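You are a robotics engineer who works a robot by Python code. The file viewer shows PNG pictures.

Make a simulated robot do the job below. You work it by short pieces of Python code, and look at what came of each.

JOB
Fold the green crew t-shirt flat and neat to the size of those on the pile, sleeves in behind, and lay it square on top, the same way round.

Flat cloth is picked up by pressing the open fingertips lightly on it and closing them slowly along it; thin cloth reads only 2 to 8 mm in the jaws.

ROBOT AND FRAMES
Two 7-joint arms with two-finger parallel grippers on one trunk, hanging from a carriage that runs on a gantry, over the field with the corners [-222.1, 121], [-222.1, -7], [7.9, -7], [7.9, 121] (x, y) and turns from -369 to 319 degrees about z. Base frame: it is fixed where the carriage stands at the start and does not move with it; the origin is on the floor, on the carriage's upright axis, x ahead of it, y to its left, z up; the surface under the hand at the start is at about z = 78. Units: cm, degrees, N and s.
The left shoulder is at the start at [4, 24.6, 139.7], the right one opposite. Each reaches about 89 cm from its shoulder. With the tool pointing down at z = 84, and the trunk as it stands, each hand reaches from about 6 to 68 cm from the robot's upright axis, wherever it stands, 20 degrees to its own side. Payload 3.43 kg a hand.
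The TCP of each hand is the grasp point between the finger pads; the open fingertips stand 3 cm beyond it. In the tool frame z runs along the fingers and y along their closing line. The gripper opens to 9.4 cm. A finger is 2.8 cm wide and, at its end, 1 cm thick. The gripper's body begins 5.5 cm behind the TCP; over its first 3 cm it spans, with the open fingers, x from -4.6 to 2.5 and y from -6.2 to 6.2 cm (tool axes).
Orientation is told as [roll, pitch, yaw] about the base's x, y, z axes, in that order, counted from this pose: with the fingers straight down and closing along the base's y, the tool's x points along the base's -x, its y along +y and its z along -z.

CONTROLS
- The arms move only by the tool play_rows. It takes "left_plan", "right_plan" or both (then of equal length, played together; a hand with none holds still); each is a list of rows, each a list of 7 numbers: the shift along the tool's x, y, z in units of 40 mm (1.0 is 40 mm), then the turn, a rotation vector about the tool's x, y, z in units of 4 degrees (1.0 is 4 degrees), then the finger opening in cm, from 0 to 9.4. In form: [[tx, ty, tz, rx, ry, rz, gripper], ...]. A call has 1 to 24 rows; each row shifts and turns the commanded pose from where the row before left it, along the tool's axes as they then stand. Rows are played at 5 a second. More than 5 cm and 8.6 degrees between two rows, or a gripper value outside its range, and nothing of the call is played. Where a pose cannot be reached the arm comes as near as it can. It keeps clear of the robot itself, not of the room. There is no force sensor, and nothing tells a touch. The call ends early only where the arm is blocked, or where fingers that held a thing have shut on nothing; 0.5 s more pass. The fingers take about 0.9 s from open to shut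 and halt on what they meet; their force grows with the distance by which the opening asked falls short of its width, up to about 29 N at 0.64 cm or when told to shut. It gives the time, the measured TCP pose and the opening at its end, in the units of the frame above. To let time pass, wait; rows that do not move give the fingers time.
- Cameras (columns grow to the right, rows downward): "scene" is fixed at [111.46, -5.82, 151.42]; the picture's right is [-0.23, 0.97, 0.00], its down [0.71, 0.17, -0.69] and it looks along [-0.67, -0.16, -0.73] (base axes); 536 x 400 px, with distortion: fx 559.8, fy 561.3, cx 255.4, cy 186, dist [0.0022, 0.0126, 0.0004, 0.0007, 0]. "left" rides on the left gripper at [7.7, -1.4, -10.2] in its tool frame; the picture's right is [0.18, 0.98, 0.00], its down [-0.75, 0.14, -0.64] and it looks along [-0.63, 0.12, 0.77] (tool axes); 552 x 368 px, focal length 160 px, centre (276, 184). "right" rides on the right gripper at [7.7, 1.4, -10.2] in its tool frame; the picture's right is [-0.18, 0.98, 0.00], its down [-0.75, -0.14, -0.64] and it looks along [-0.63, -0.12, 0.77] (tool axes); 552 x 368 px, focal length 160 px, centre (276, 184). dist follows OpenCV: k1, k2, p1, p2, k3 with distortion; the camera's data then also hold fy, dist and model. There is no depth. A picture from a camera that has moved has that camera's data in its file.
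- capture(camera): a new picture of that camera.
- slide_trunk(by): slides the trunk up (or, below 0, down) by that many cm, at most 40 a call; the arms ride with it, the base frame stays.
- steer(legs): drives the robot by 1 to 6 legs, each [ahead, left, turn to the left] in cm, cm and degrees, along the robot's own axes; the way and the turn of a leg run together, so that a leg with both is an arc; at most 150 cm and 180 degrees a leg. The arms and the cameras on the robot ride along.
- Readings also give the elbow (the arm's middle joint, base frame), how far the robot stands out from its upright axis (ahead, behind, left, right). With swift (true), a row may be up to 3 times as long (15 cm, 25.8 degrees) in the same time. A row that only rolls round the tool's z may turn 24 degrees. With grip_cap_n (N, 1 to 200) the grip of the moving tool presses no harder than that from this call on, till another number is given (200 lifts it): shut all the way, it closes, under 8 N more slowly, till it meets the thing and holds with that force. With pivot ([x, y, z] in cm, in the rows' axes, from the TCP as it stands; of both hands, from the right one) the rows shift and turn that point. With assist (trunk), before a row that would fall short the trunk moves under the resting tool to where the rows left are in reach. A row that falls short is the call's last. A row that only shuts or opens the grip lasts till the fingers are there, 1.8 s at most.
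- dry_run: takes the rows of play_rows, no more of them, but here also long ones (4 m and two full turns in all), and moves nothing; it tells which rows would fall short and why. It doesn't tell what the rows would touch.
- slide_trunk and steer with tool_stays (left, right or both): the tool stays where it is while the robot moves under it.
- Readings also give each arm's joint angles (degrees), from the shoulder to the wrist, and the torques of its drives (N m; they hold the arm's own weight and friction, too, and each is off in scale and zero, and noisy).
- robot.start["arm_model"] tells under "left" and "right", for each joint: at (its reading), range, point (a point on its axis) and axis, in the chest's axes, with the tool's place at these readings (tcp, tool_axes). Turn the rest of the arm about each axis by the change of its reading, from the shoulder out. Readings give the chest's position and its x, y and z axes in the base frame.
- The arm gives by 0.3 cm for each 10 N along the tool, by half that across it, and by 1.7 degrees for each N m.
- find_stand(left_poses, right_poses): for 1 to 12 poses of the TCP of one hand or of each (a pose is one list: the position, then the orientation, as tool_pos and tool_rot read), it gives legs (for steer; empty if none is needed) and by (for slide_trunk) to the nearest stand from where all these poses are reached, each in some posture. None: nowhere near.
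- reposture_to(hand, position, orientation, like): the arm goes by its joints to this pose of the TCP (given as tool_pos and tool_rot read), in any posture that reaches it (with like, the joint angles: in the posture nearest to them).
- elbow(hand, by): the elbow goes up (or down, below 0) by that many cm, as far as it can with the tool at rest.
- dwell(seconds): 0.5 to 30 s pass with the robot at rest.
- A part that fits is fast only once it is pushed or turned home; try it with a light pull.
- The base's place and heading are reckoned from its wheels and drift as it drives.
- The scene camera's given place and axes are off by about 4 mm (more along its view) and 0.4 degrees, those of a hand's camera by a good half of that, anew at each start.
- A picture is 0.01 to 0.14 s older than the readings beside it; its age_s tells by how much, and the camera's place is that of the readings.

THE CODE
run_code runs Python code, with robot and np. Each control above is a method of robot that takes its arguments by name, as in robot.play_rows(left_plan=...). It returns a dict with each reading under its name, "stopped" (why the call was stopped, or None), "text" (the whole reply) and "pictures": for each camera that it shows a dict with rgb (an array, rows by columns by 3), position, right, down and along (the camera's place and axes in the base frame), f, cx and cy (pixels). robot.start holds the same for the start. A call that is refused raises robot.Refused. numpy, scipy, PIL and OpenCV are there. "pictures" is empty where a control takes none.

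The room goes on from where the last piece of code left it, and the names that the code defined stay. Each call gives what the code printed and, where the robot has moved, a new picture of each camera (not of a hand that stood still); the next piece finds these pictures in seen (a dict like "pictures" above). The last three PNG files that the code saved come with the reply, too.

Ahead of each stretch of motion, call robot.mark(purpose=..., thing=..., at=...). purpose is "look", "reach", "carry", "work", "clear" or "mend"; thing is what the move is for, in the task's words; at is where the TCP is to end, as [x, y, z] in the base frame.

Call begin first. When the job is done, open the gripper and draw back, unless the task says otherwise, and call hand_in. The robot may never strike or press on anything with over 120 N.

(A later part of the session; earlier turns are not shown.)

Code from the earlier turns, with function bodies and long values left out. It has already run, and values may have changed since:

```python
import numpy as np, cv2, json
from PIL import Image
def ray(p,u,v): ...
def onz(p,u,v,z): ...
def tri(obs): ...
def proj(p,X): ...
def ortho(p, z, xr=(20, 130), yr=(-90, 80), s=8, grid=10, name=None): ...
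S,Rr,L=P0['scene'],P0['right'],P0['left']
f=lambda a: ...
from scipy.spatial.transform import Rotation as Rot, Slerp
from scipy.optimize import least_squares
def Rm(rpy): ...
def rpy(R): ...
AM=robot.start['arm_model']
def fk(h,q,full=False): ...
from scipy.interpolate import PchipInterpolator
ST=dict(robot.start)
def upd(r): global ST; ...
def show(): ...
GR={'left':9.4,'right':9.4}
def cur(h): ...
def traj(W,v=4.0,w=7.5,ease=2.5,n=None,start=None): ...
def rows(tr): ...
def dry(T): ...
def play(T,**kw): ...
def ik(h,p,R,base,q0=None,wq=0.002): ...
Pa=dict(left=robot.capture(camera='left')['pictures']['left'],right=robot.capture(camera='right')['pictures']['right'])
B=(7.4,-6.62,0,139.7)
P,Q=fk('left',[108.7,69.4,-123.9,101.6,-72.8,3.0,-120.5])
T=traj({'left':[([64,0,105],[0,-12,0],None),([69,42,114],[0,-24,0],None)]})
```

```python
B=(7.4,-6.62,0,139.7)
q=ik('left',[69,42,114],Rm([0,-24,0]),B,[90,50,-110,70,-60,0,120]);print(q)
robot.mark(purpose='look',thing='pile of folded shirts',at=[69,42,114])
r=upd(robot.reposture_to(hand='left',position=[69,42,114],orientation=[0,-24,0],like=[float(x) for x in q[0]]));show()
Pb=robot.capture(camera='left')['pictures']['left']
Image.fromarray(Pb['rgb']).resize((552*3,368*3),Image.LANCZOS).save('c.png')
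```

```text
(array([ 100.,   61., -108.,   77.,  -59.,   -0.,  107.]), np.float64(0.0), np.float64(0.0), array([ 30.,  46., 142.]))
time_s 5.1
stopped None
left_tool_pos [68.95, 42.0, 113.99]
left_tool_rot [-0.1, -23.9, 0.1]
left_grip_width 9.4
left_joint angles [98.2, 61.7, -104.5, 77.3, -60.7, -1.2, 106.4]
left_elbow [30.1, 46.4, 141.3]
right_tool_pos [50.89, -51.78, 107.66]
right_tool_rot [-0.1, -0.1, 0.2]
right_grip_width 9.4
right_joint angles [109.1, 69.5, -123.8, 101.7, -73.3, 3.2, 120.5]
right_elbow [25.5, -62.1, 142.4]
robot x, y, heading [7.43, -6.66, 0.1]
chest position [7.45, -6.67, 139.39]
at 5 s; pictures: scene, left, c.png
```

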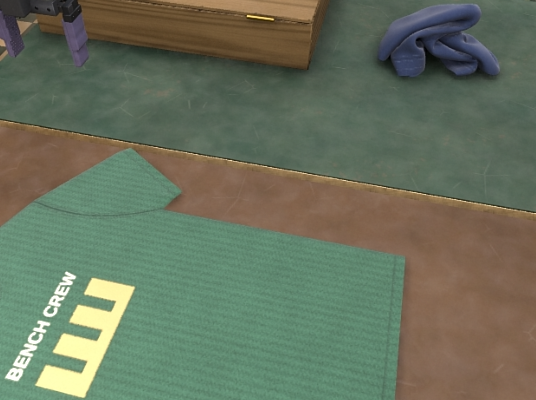

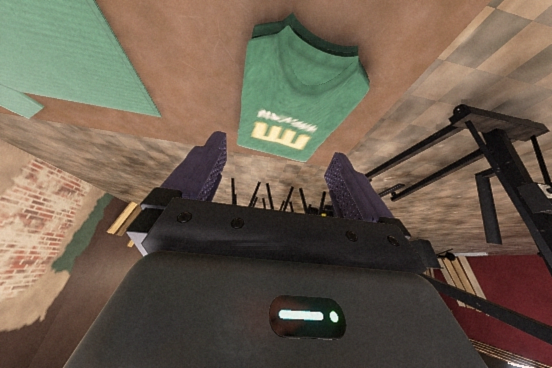

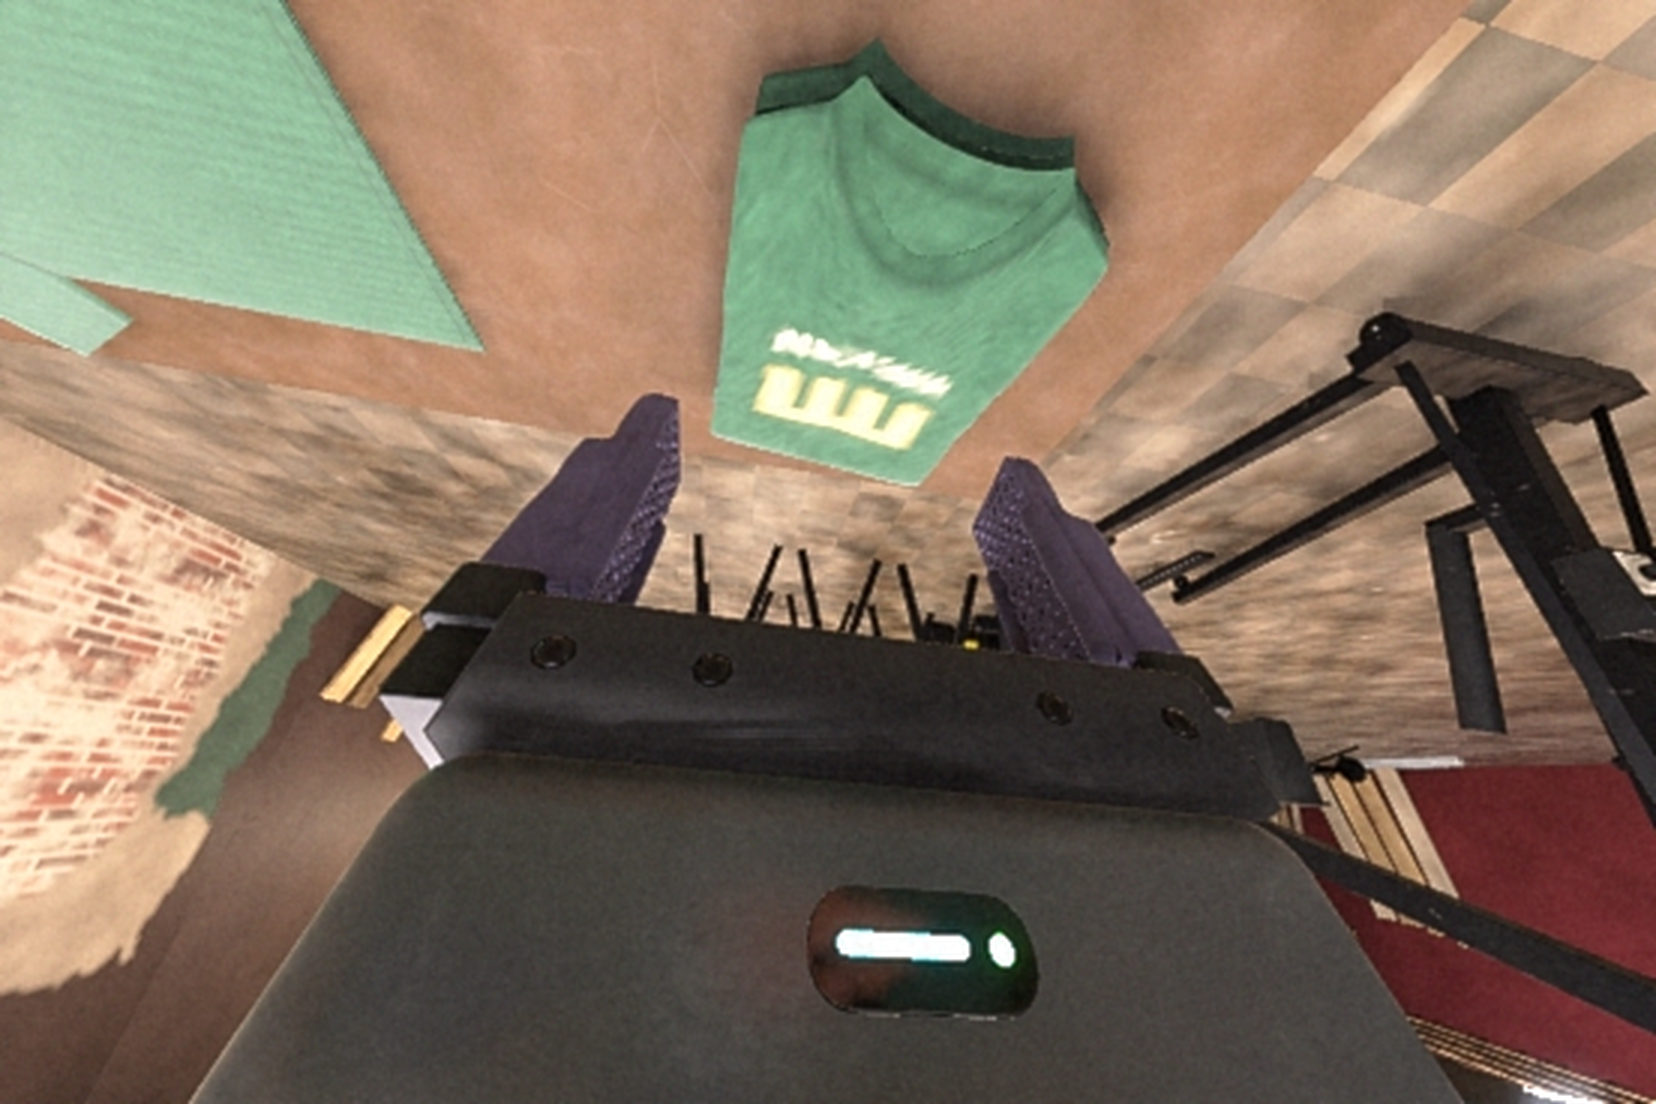

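```python
g=lambda u,v:(370+(u+.5)/8-.5,170+(v+.5)/8-.5)
A=Pa['left']
for n,a,b in [('neckR',(492,293),(866,74)),('neckL',(797,374),(1074,169)),('shL',(842,490),(1108,260)),('neckR_bottom',(437,205),(880,38))]:
    print(n,tri([(A,*g(*a)),(Pb,f(b[0]),f(b[1]))]))
print('farR',tri([(Rr,f(1497),f(697)),(Pb,f(713),f(434))]))
ortho(Pb,84,xr=(55,115),yr=(15,75),s=16,grid=5,name='c.png')
ortho(Pb,78.3,xr=(50,125),yr=(-60,80),s=10,grid=10,name='d.png')
```

```text
neckR (array([70.41955183, 41.95214843, 82.42137249]), [0.03, 0.03])
neckL (array([72.23680535, 56.46505798, 82.35747507]), [0.02, 0.02])
shL (array([76.38959074, 61.66601325, 83.80699562]), [0.06, 0.06])
neckR_bottom (array([69.93565051, 42.55192372, 78.47407274]), [0.01, 0.01])
farR (array([105.43365827,  31.63135094,  81.94767181]), [0.56, 0.56])
at 5 s; pictures: c.png, d.png
```

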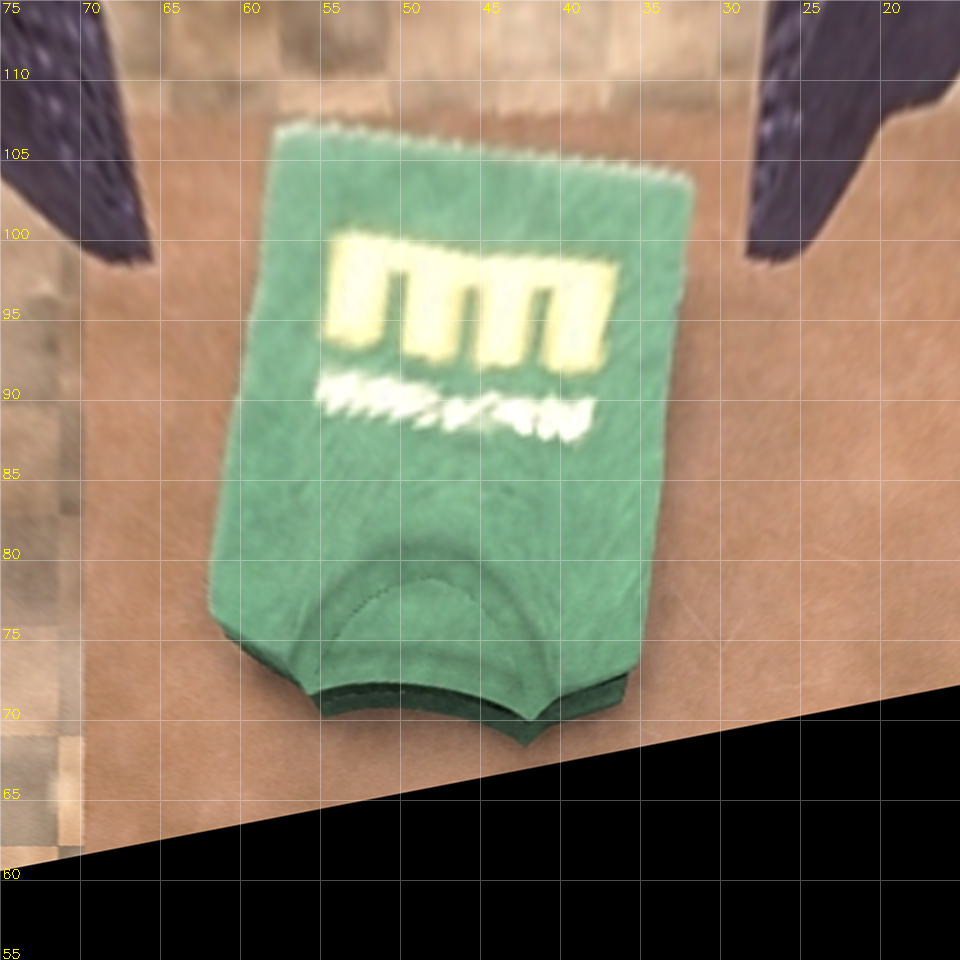

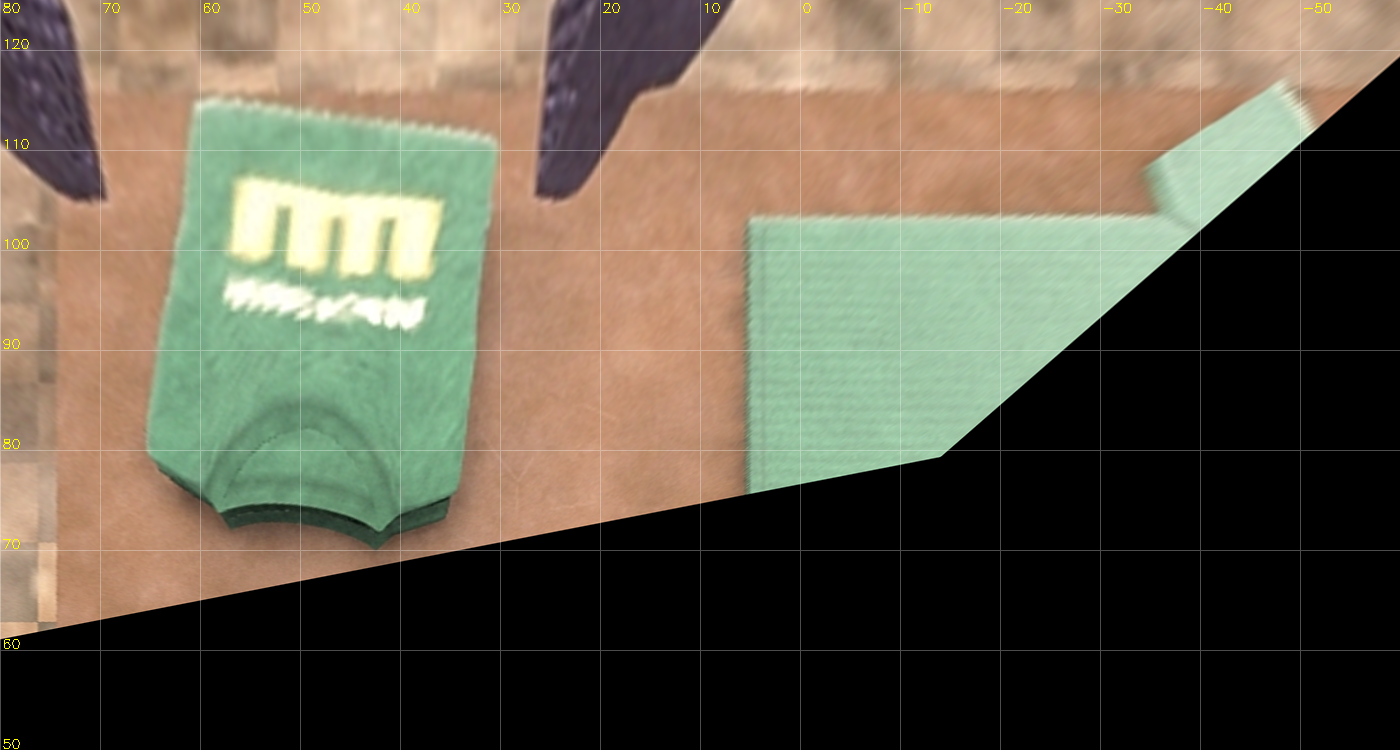

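```python
robot.mark(purpose='reach',thing='green crew t-shirt, near fold line at shoulder and hem',at=[64.5,2.8,81])
r=upd(robot.slide_trunk(by=-14))
T=traj({'left':[([66,20,95],[0,-9,-55],7),([64.5,2.8,85],[0,0,-90],5.5)],'right':[([59,-57,91],[0,0,55],7),([64.5,-59.6,85],[0,0,90],5.5)]})
r=dry(T)
if 'short' not in r['text']: play(T)
show()
```

```text
15 rows; dry: every row is in reach
left err [0.01 0.01 0.  ] rot 0.4 grip 5.5
right err [-0.01  0.03 -0.06] rot 0.3 grip 5.5
time_s 11.0
stopped None
left_tool_pos [64.51, 2.81, 85.0]
left_tool_rot [-0.3, 0.1, -90.2]
left_grip_width 5.5
left_joint angles [88.3, 9.2, -117.1, 63.8, -64.7, 10.3, 57.1]
left_elbow [45.3, 20.6, 123.2]
right_tool_pos [64.49, -59.57, 84.94]
right_tool_rot [-0.2, -0.2, 90.0]
right_grip_width 5.5
right_joint angles [88.1, 42.0, -127.8, 45.2, -58.9, 25.4, 10.9]
right_elbow [38.2, -52.1, 122.8]
robot x, y, heading [7.43, -6.66, 0.1]
chest position [7.45, -6.64, 125.6]
at 11 s; pictures: scene, right, left
```

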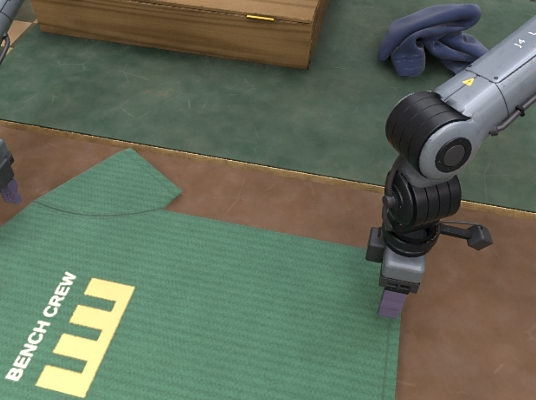

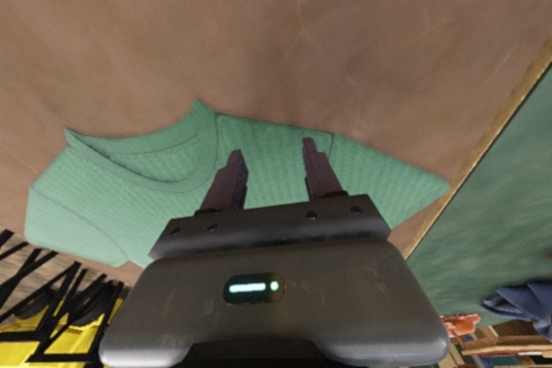

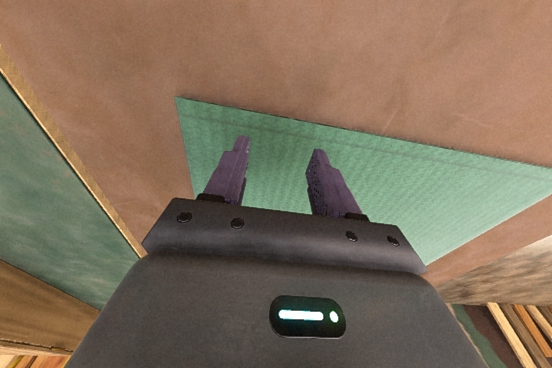

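```python
Pc=dict(seen)
def up(p,name,k=3,box=None):
    im=p['rgb'] if box is None else p['rgb'][box[1]:box[3],box[0]:box[2]]
    Image.fromarray(im).resize((im.shape[1]*k,im.shape[0]*k),Image.BICUBIC).save(name)
up(Pc['right'],'a.png');up(Pc['left'],'b.png')
a=ortho(Pc['right'],78.4,xr=(36,104),yr=(-72,-40),s=14,grid=5)
b=ortho(Pc['left'],78.4,xr=(36,104),yr=(-15,15),s=14,grid=5)
Image.fromarray(np.hstack([b,a])).save('c.png')
print(ST['left_joint torques'],ST['right_joint torques'])
```

```text
[23.68, 1.06, 6.84, -1.08, 0.15, -0.08, -0.04] [22.74, 1.48, 4.92, -4.21, -0.28, -0.17, 0.14]
at 11 s; pictures: a.png, b.png, c.png
```

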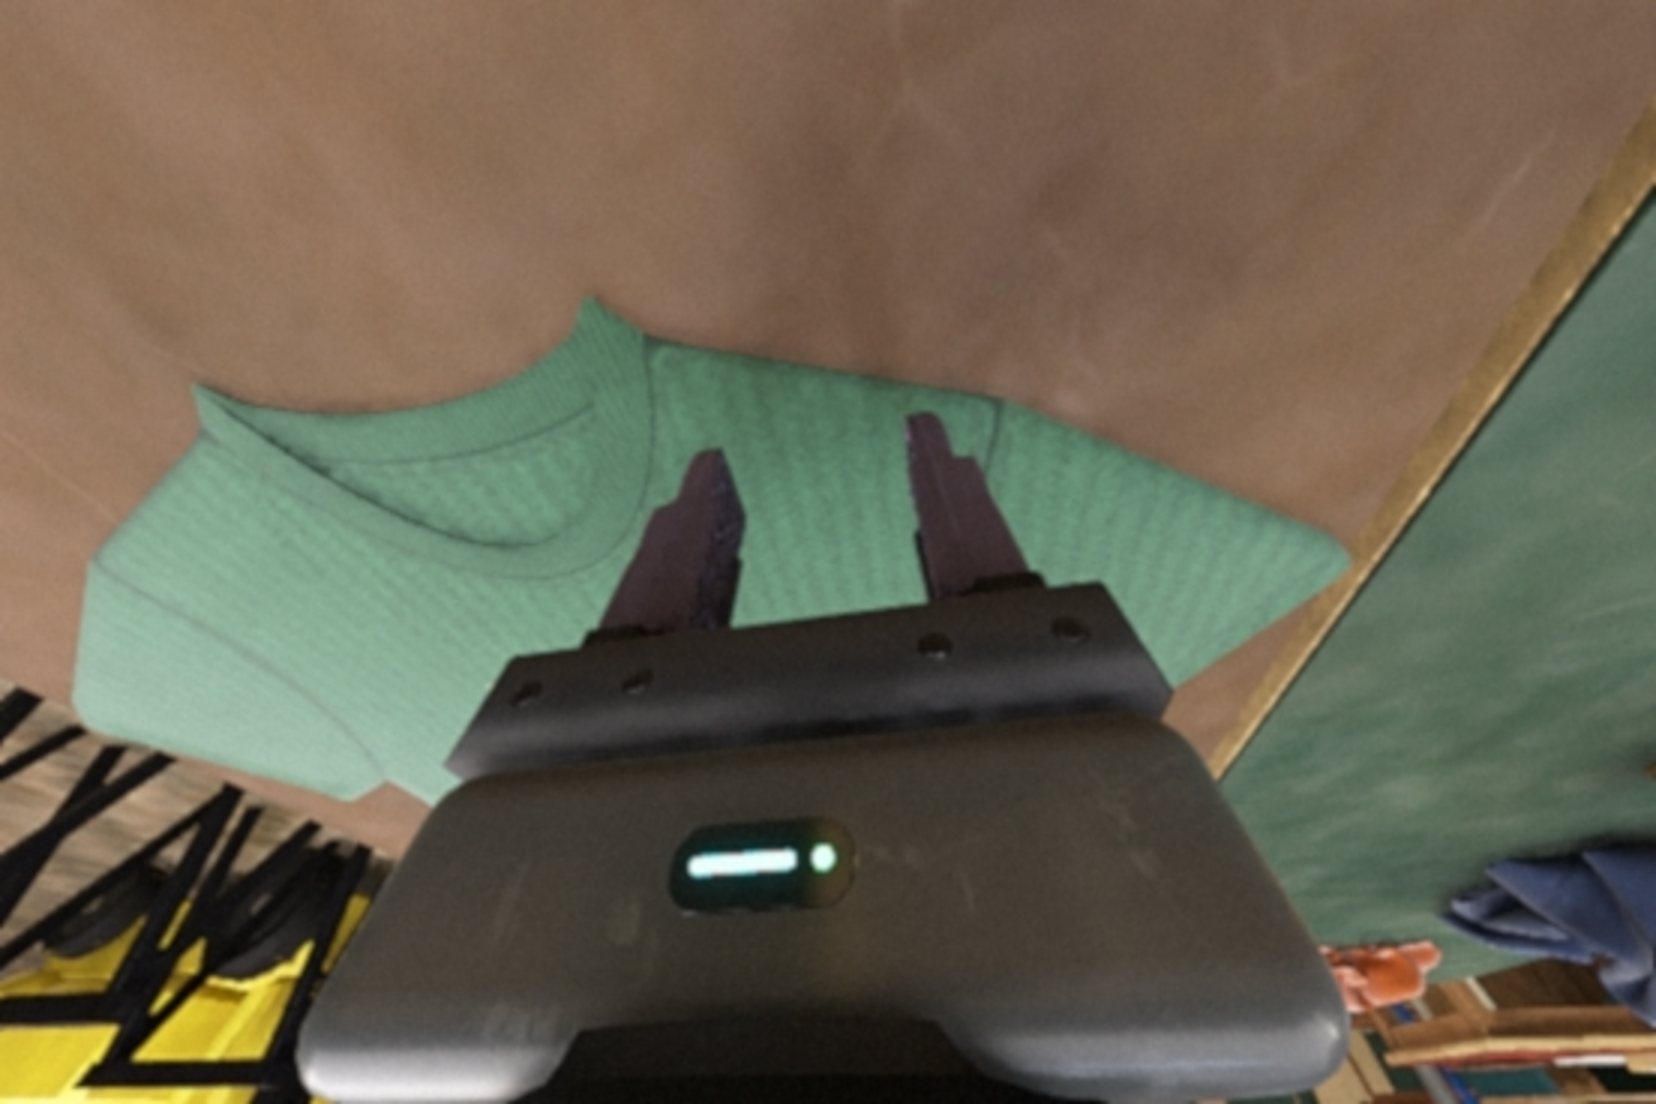

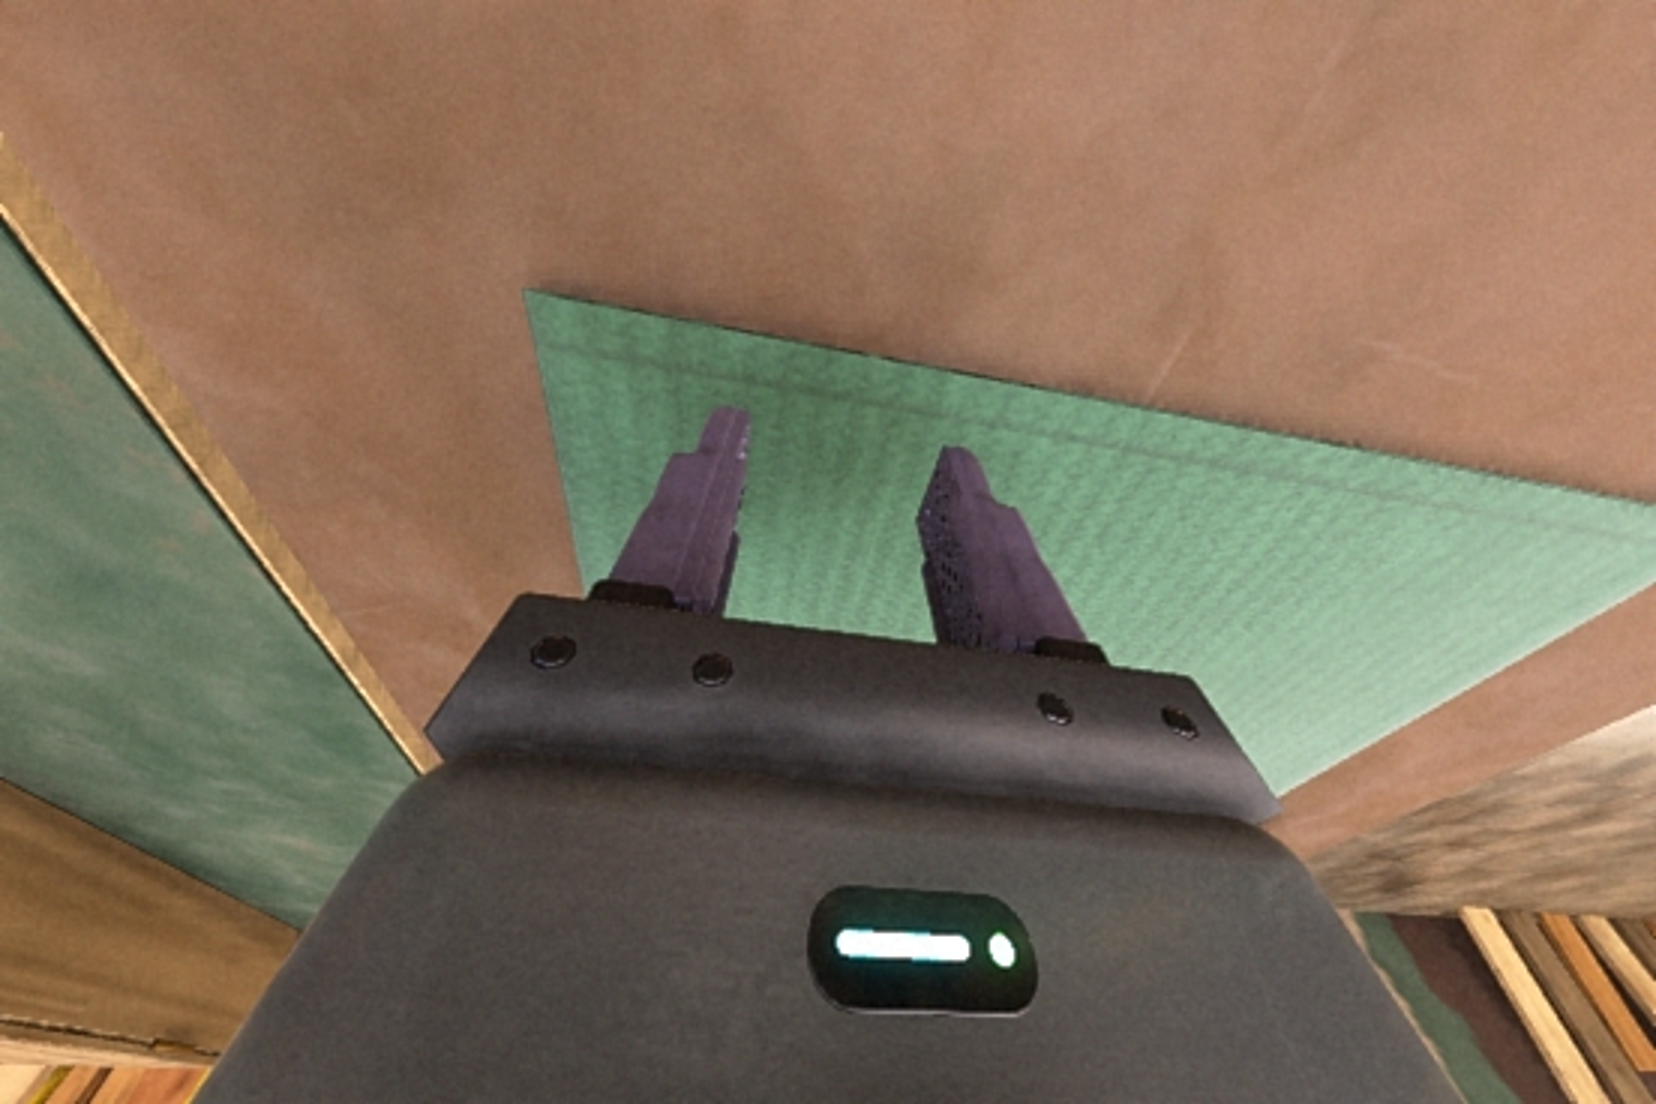

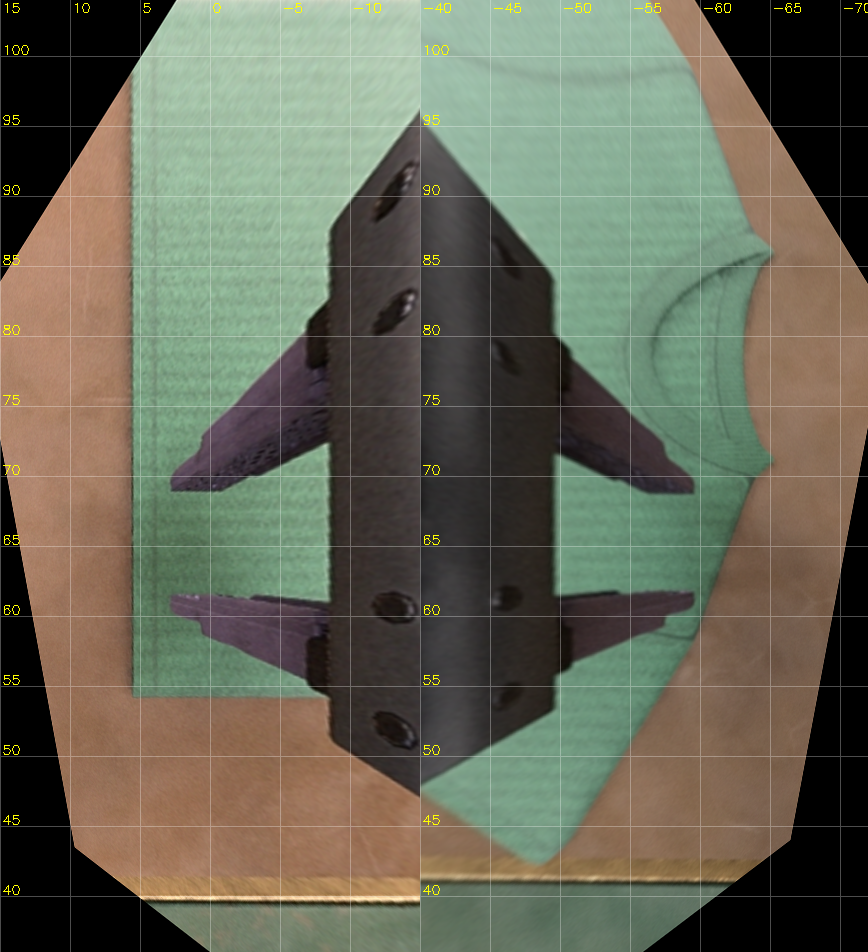

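```python
def jac(h):
    q=np.array(ST[h+'_joint angles'],float);P,Q=fk(h,q);J=np.zeros((3,7))
    for i in range(7):
        d=q.copy();d[i]+=.1;J[:,i]=(fk(h,d)[0]-P)/np.radians(.1)/100
    return J
def tq(h): return np.array(ST[h+'_joint torques'],float)
robot.mark(purpose='reach',thing='green crew t-shirt, near fold line at shoulder and hem',at=[64.7,3.2,81])
T=traj({'left':[([64.7,3.2,81.5],[0,0,-90],None)],'right':[([64.7,-59.3,81.5],[0,0,90],None)]},v=1.5,ease=2)
play(T)
t0={h:tq(h) for h in GR};print(t0,{h:jac(h)[2].round(2) for h in GR})
def down(z,hs=('left','right')):
    T=traj({h:[([*cur(h)[0][:2],z[h] if isinstance(z,dict) else z],None,None)] for h in hs},n=1,ease=0)
    play(T)
    for h in hs:
        J=jac(h)[2];d=tq(h)-t0[h];print(h,cur(h)[0],d.round(2),'Fz',round(-J[:4]@d[:4]/(J[:4]@J[:4]),1))
down(81.0)
```

```text
left err [ 0.   -0.03 -0.07] rot 0.5 grip 5.5
right err [-0.03 -0.04 -0.02] rot 0.4 grip 5.5
{'left': array([ 2.327e+01,  4.700e-01,  6.060e+00, -1.010e+00,  1.100e-01,
       -1.000e-02, -5.000e-02]), 'right': array([22.77,  2.8 ,  4.03, -4.33, -0.15, -0.17,  0.21])} {'left': array([ 0.53, -0.01,  0.22, -0.07,  0.  , -0.  , -0.  ]), 'right': array([ 0.53,  0.04,  0.11, -0.17, -0.  , -0.  , -0.  ])}
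left err [ 0.03 -0.03  0.29] rot 0.1 grip 5.5
right err [ 0.05 -0.05  0.25] rot 0.2 grip 5.47
left [64.73  3.14 81.29] [-2.98 -0.6  -1.16 -0.3   0.38 -0.18 -0.11] Fz 5.4
right [ 64.72 -59.39  81.25] [-4.37 -0.29 -0.77  0.6   0.33 -0.35 -0.12] Fz 7.8
at 13 s; pictures: scene, right, left
```

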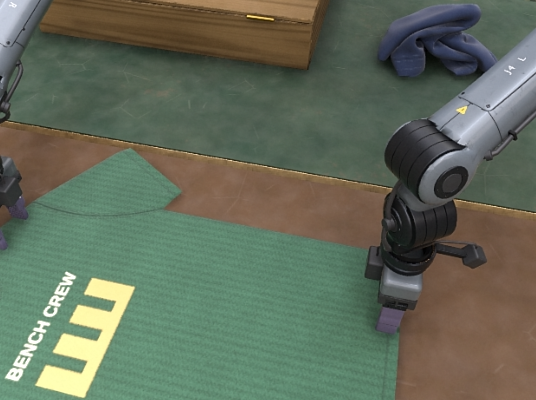

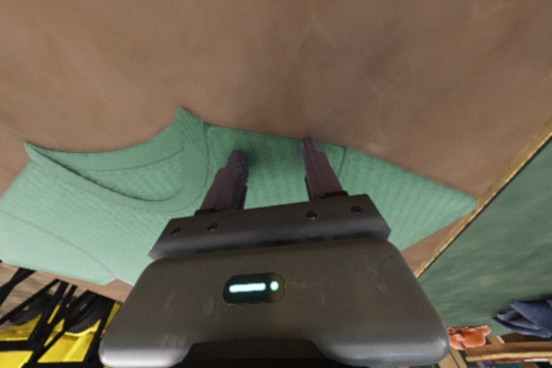

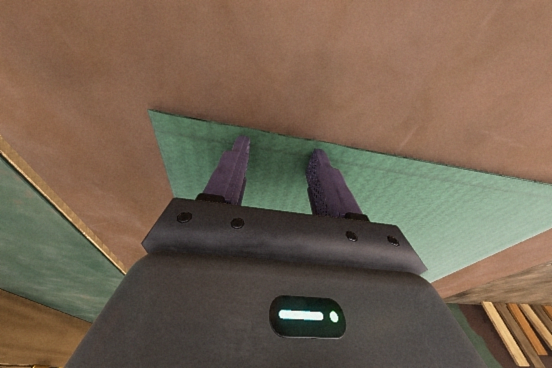

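```python
def pinch(hs=('left','right'),step=.7,end=0):
    n=int(np.ceil((max(GR[h] for h in hs)-1.3)/step))
    rw={h+'_plan':[[0,0,0,0,0,0,float(g)] for g in list(np.linspace(GR[h],1.3,n+1)[1:])+[end,end]] for h in hs}
    r=upd(robot.play_rows(**rw))
    for h in hs:
        GR[h]=end;J=jac(h)[2];d=tq(h)-t0[h];print(h,cur(h)[0],ST[h+'_grip_width'],'Fz',round(-J[:4]@d[:4]/(J[:4]@J[:4]),1))
    print(r['stopped'],ST['time_s'])
robot.mark(purpose='work',thing='green crew t-shirt, pinch the near fold line',at=[64.7,3.2,81.2])
pinch()
up(robot.capture(camera='right')['pictures']['right'],'a.png',5,(130,60,430,260));up(robot.capture(camera='left')['pictures']['left'],'b.png',5,(130,60,430,260))
```

```text
left [64.88  3.06 81.29] 0.4 Fz 6.1
right [ 64.84 -59.43  81.27] 0.4 Fz 7.3
None 22.3
at 22 s; pictures: scene, right, left, a.png, b.png
```

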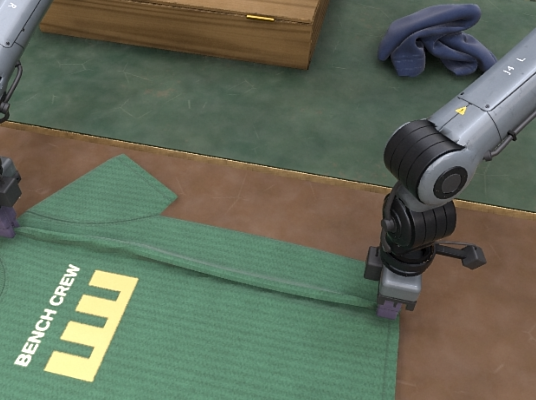

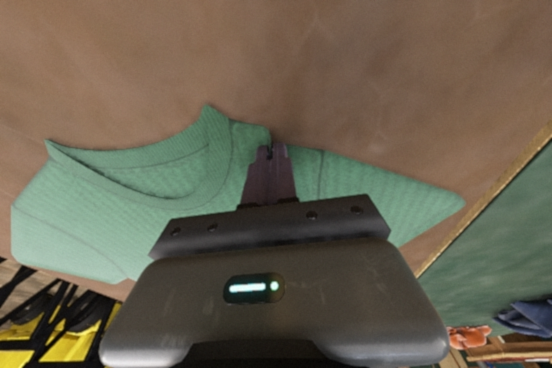

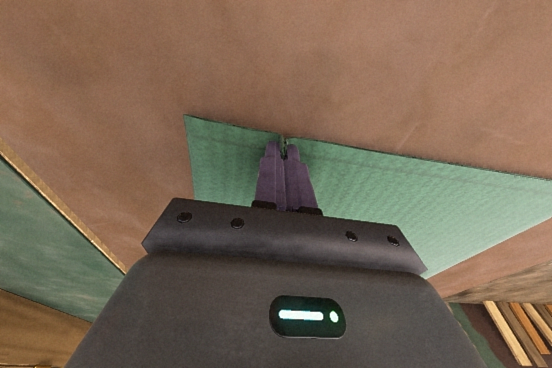

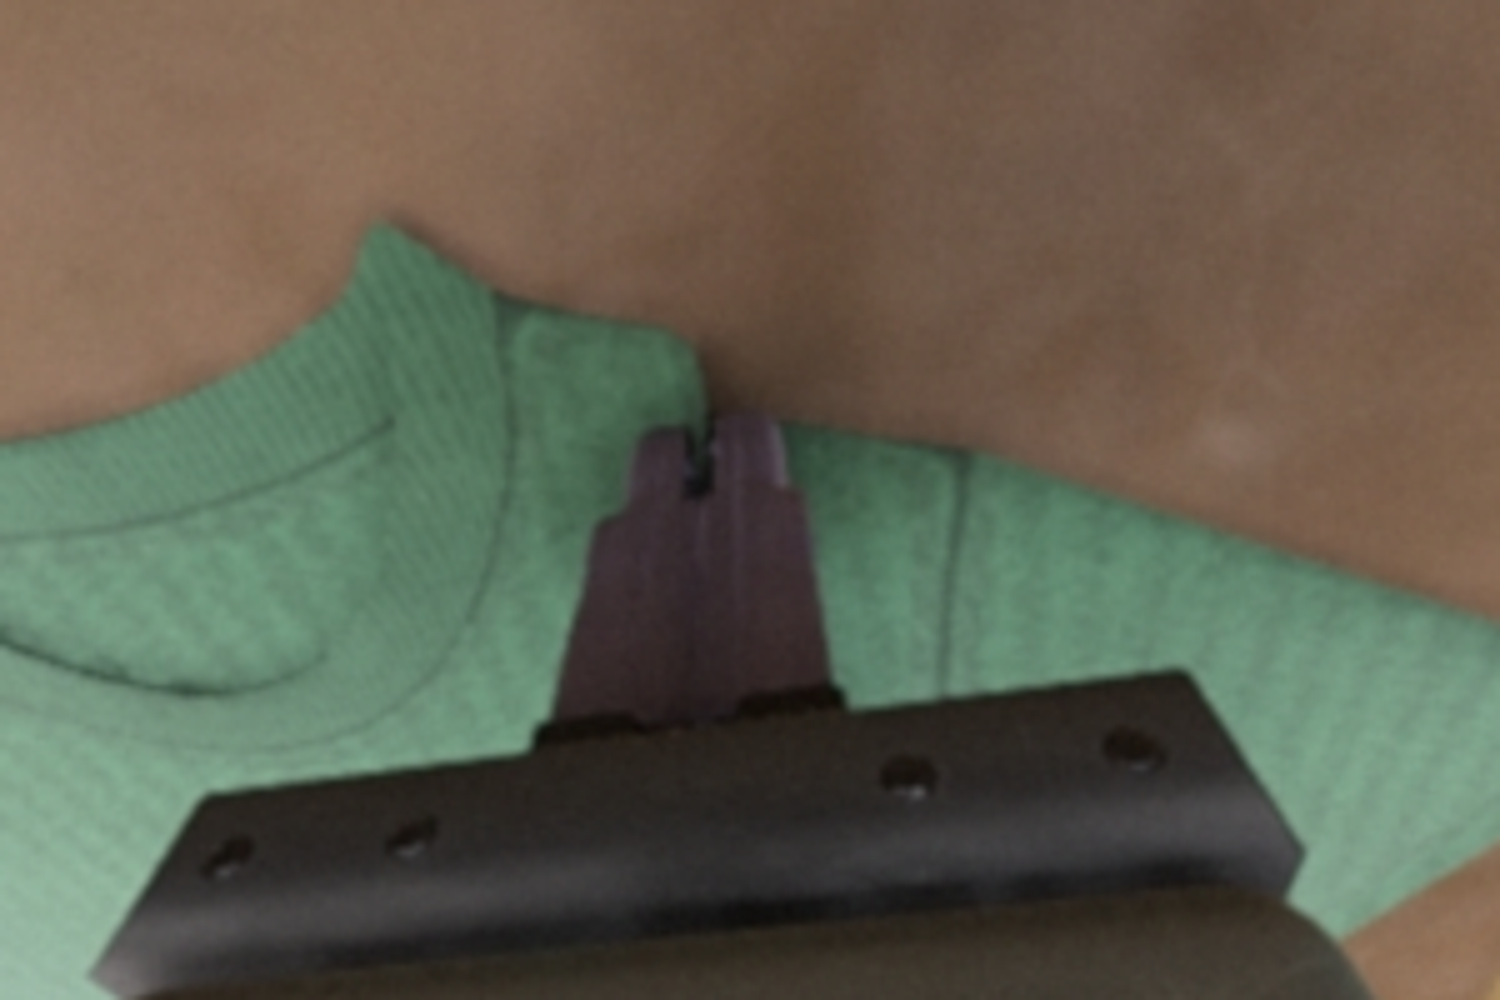

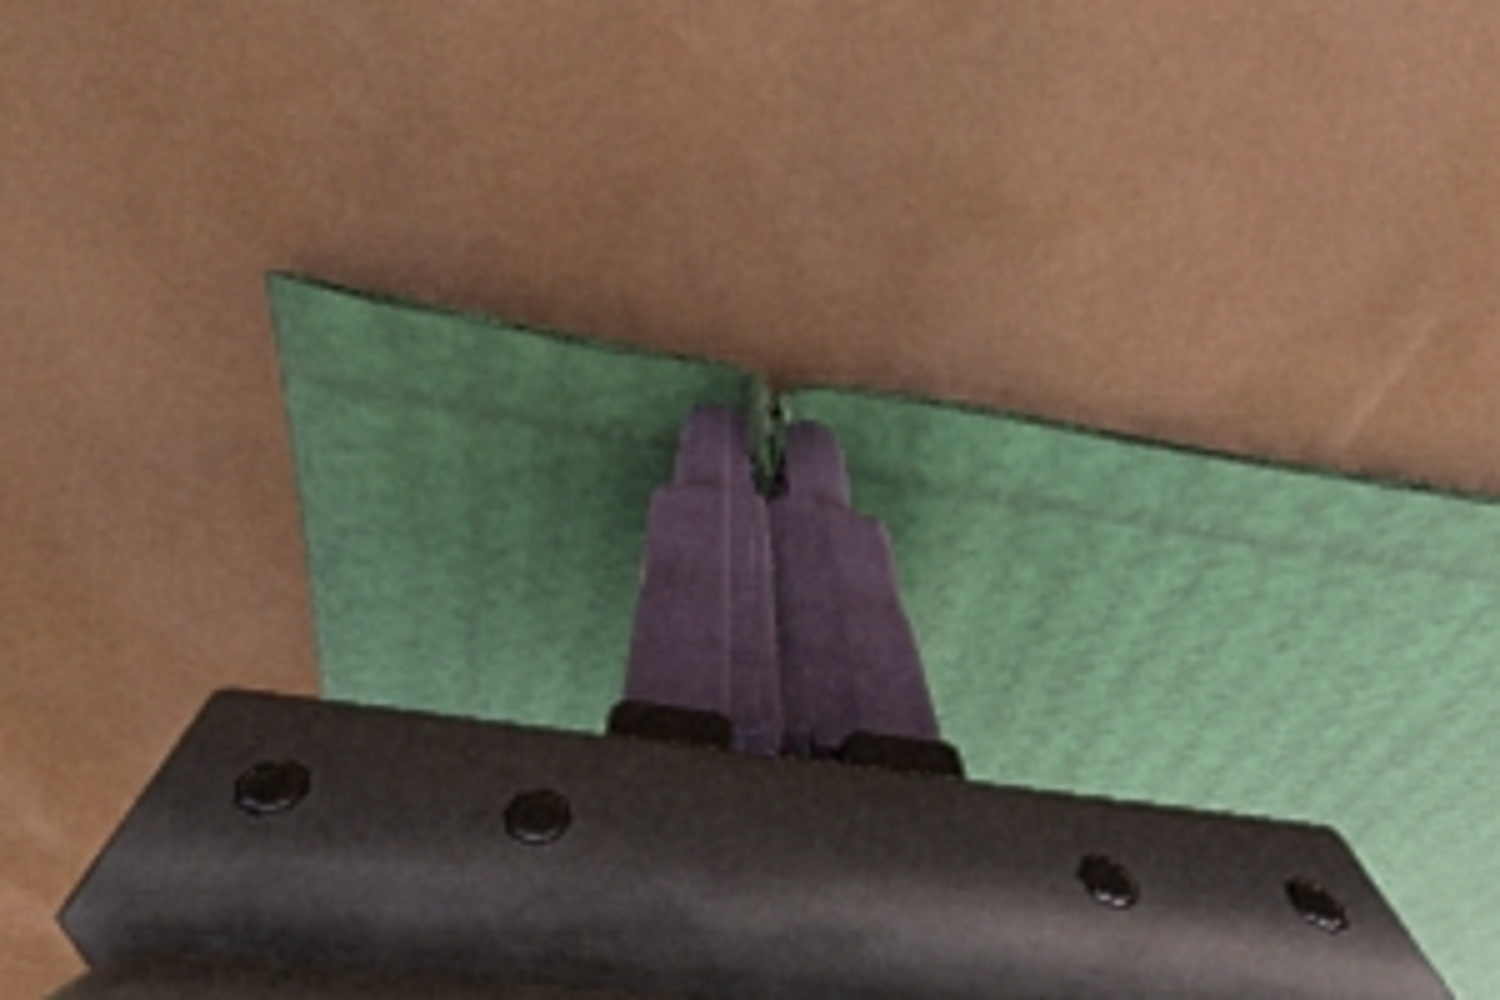

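```python
robot.mark(purpose='work',thing='green crew t-shirt, lift by the fold line to turn it face down',at=[47,19.3,108])
T=traj({'left':[([63.5,4,93],[0,0,-90],None),([47,19.3,108],[0,0,-90],None)],'right':[([63.5,-58.8,93],[0,0,90],None),([47,-43.5,108],[0,0,90],None)]},v=3.0,ease=3)
r=dry(T)
if 'short' not in r['text']: play(T)
show()
```

```text
16 rows; dry: every row is in reach
left err [-0.22 -0.03 -0.24] rot 0.2 grip 0.4
right err [-0.2  -0.08 -0.19] rot 0.4 grip 0.4
time_s 26.0
stopped None
left_tool_pos [46.78, 19.27, 107.76]
left_tool_rot [-0.2, 0.0, -89.9]
left_grip_width 0.4
left_joint angles [131.2, 50.6, -123.6, 126.5, -75.1, 20.1, 71.0]
left_elbow [30.3, 42.5, 139.9]
right_tool_pos [46.8, -43.58, 107.81]
right_tool_rot [0.0, -0.1, 90.4]
right_grip_width 0.4
right_joint angles [137.4, 65.5, -130.8, 121.1, -83.8, 17.3, 49.5]
right_elbow [23.9, -61.1, 136.2]
robot x, y, heading [7.43, -6.66, 0.1]
chest position [7.45, -6.66, 125.69]
at 26 s; pictures: scene, right, left
```

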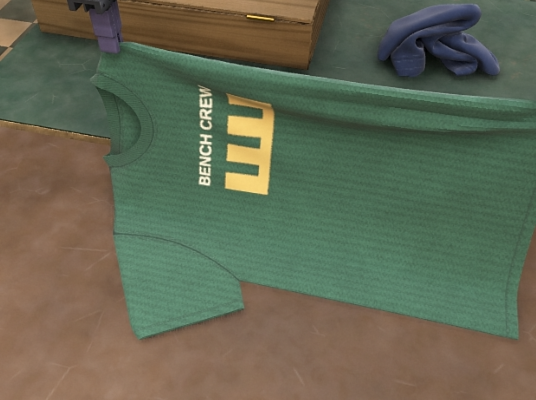

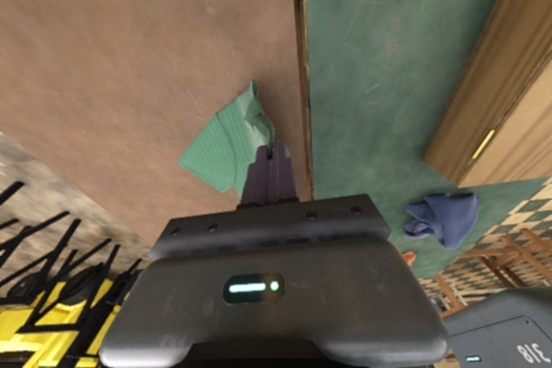

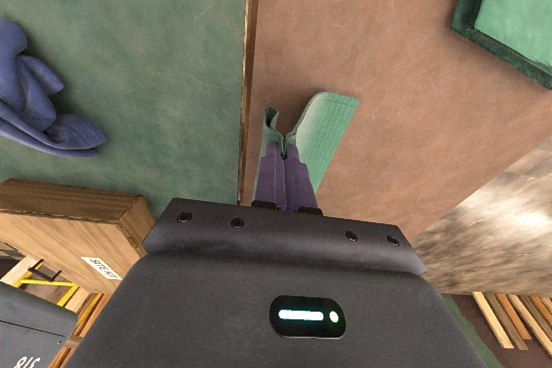

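```python
Pd=dict(seen)
up(Pd['scene'],'a.png',3);up(Pd['left'],'b.png',7,(200,60,400,230));up(Pd['right'],'c.png',7,(150,60,350,230))
print(ST['stands out'])
```

```text
[45.0, 9.0, 57.0, 62.0]
at 26 s; pictures: a.png, b.png, c.png
```

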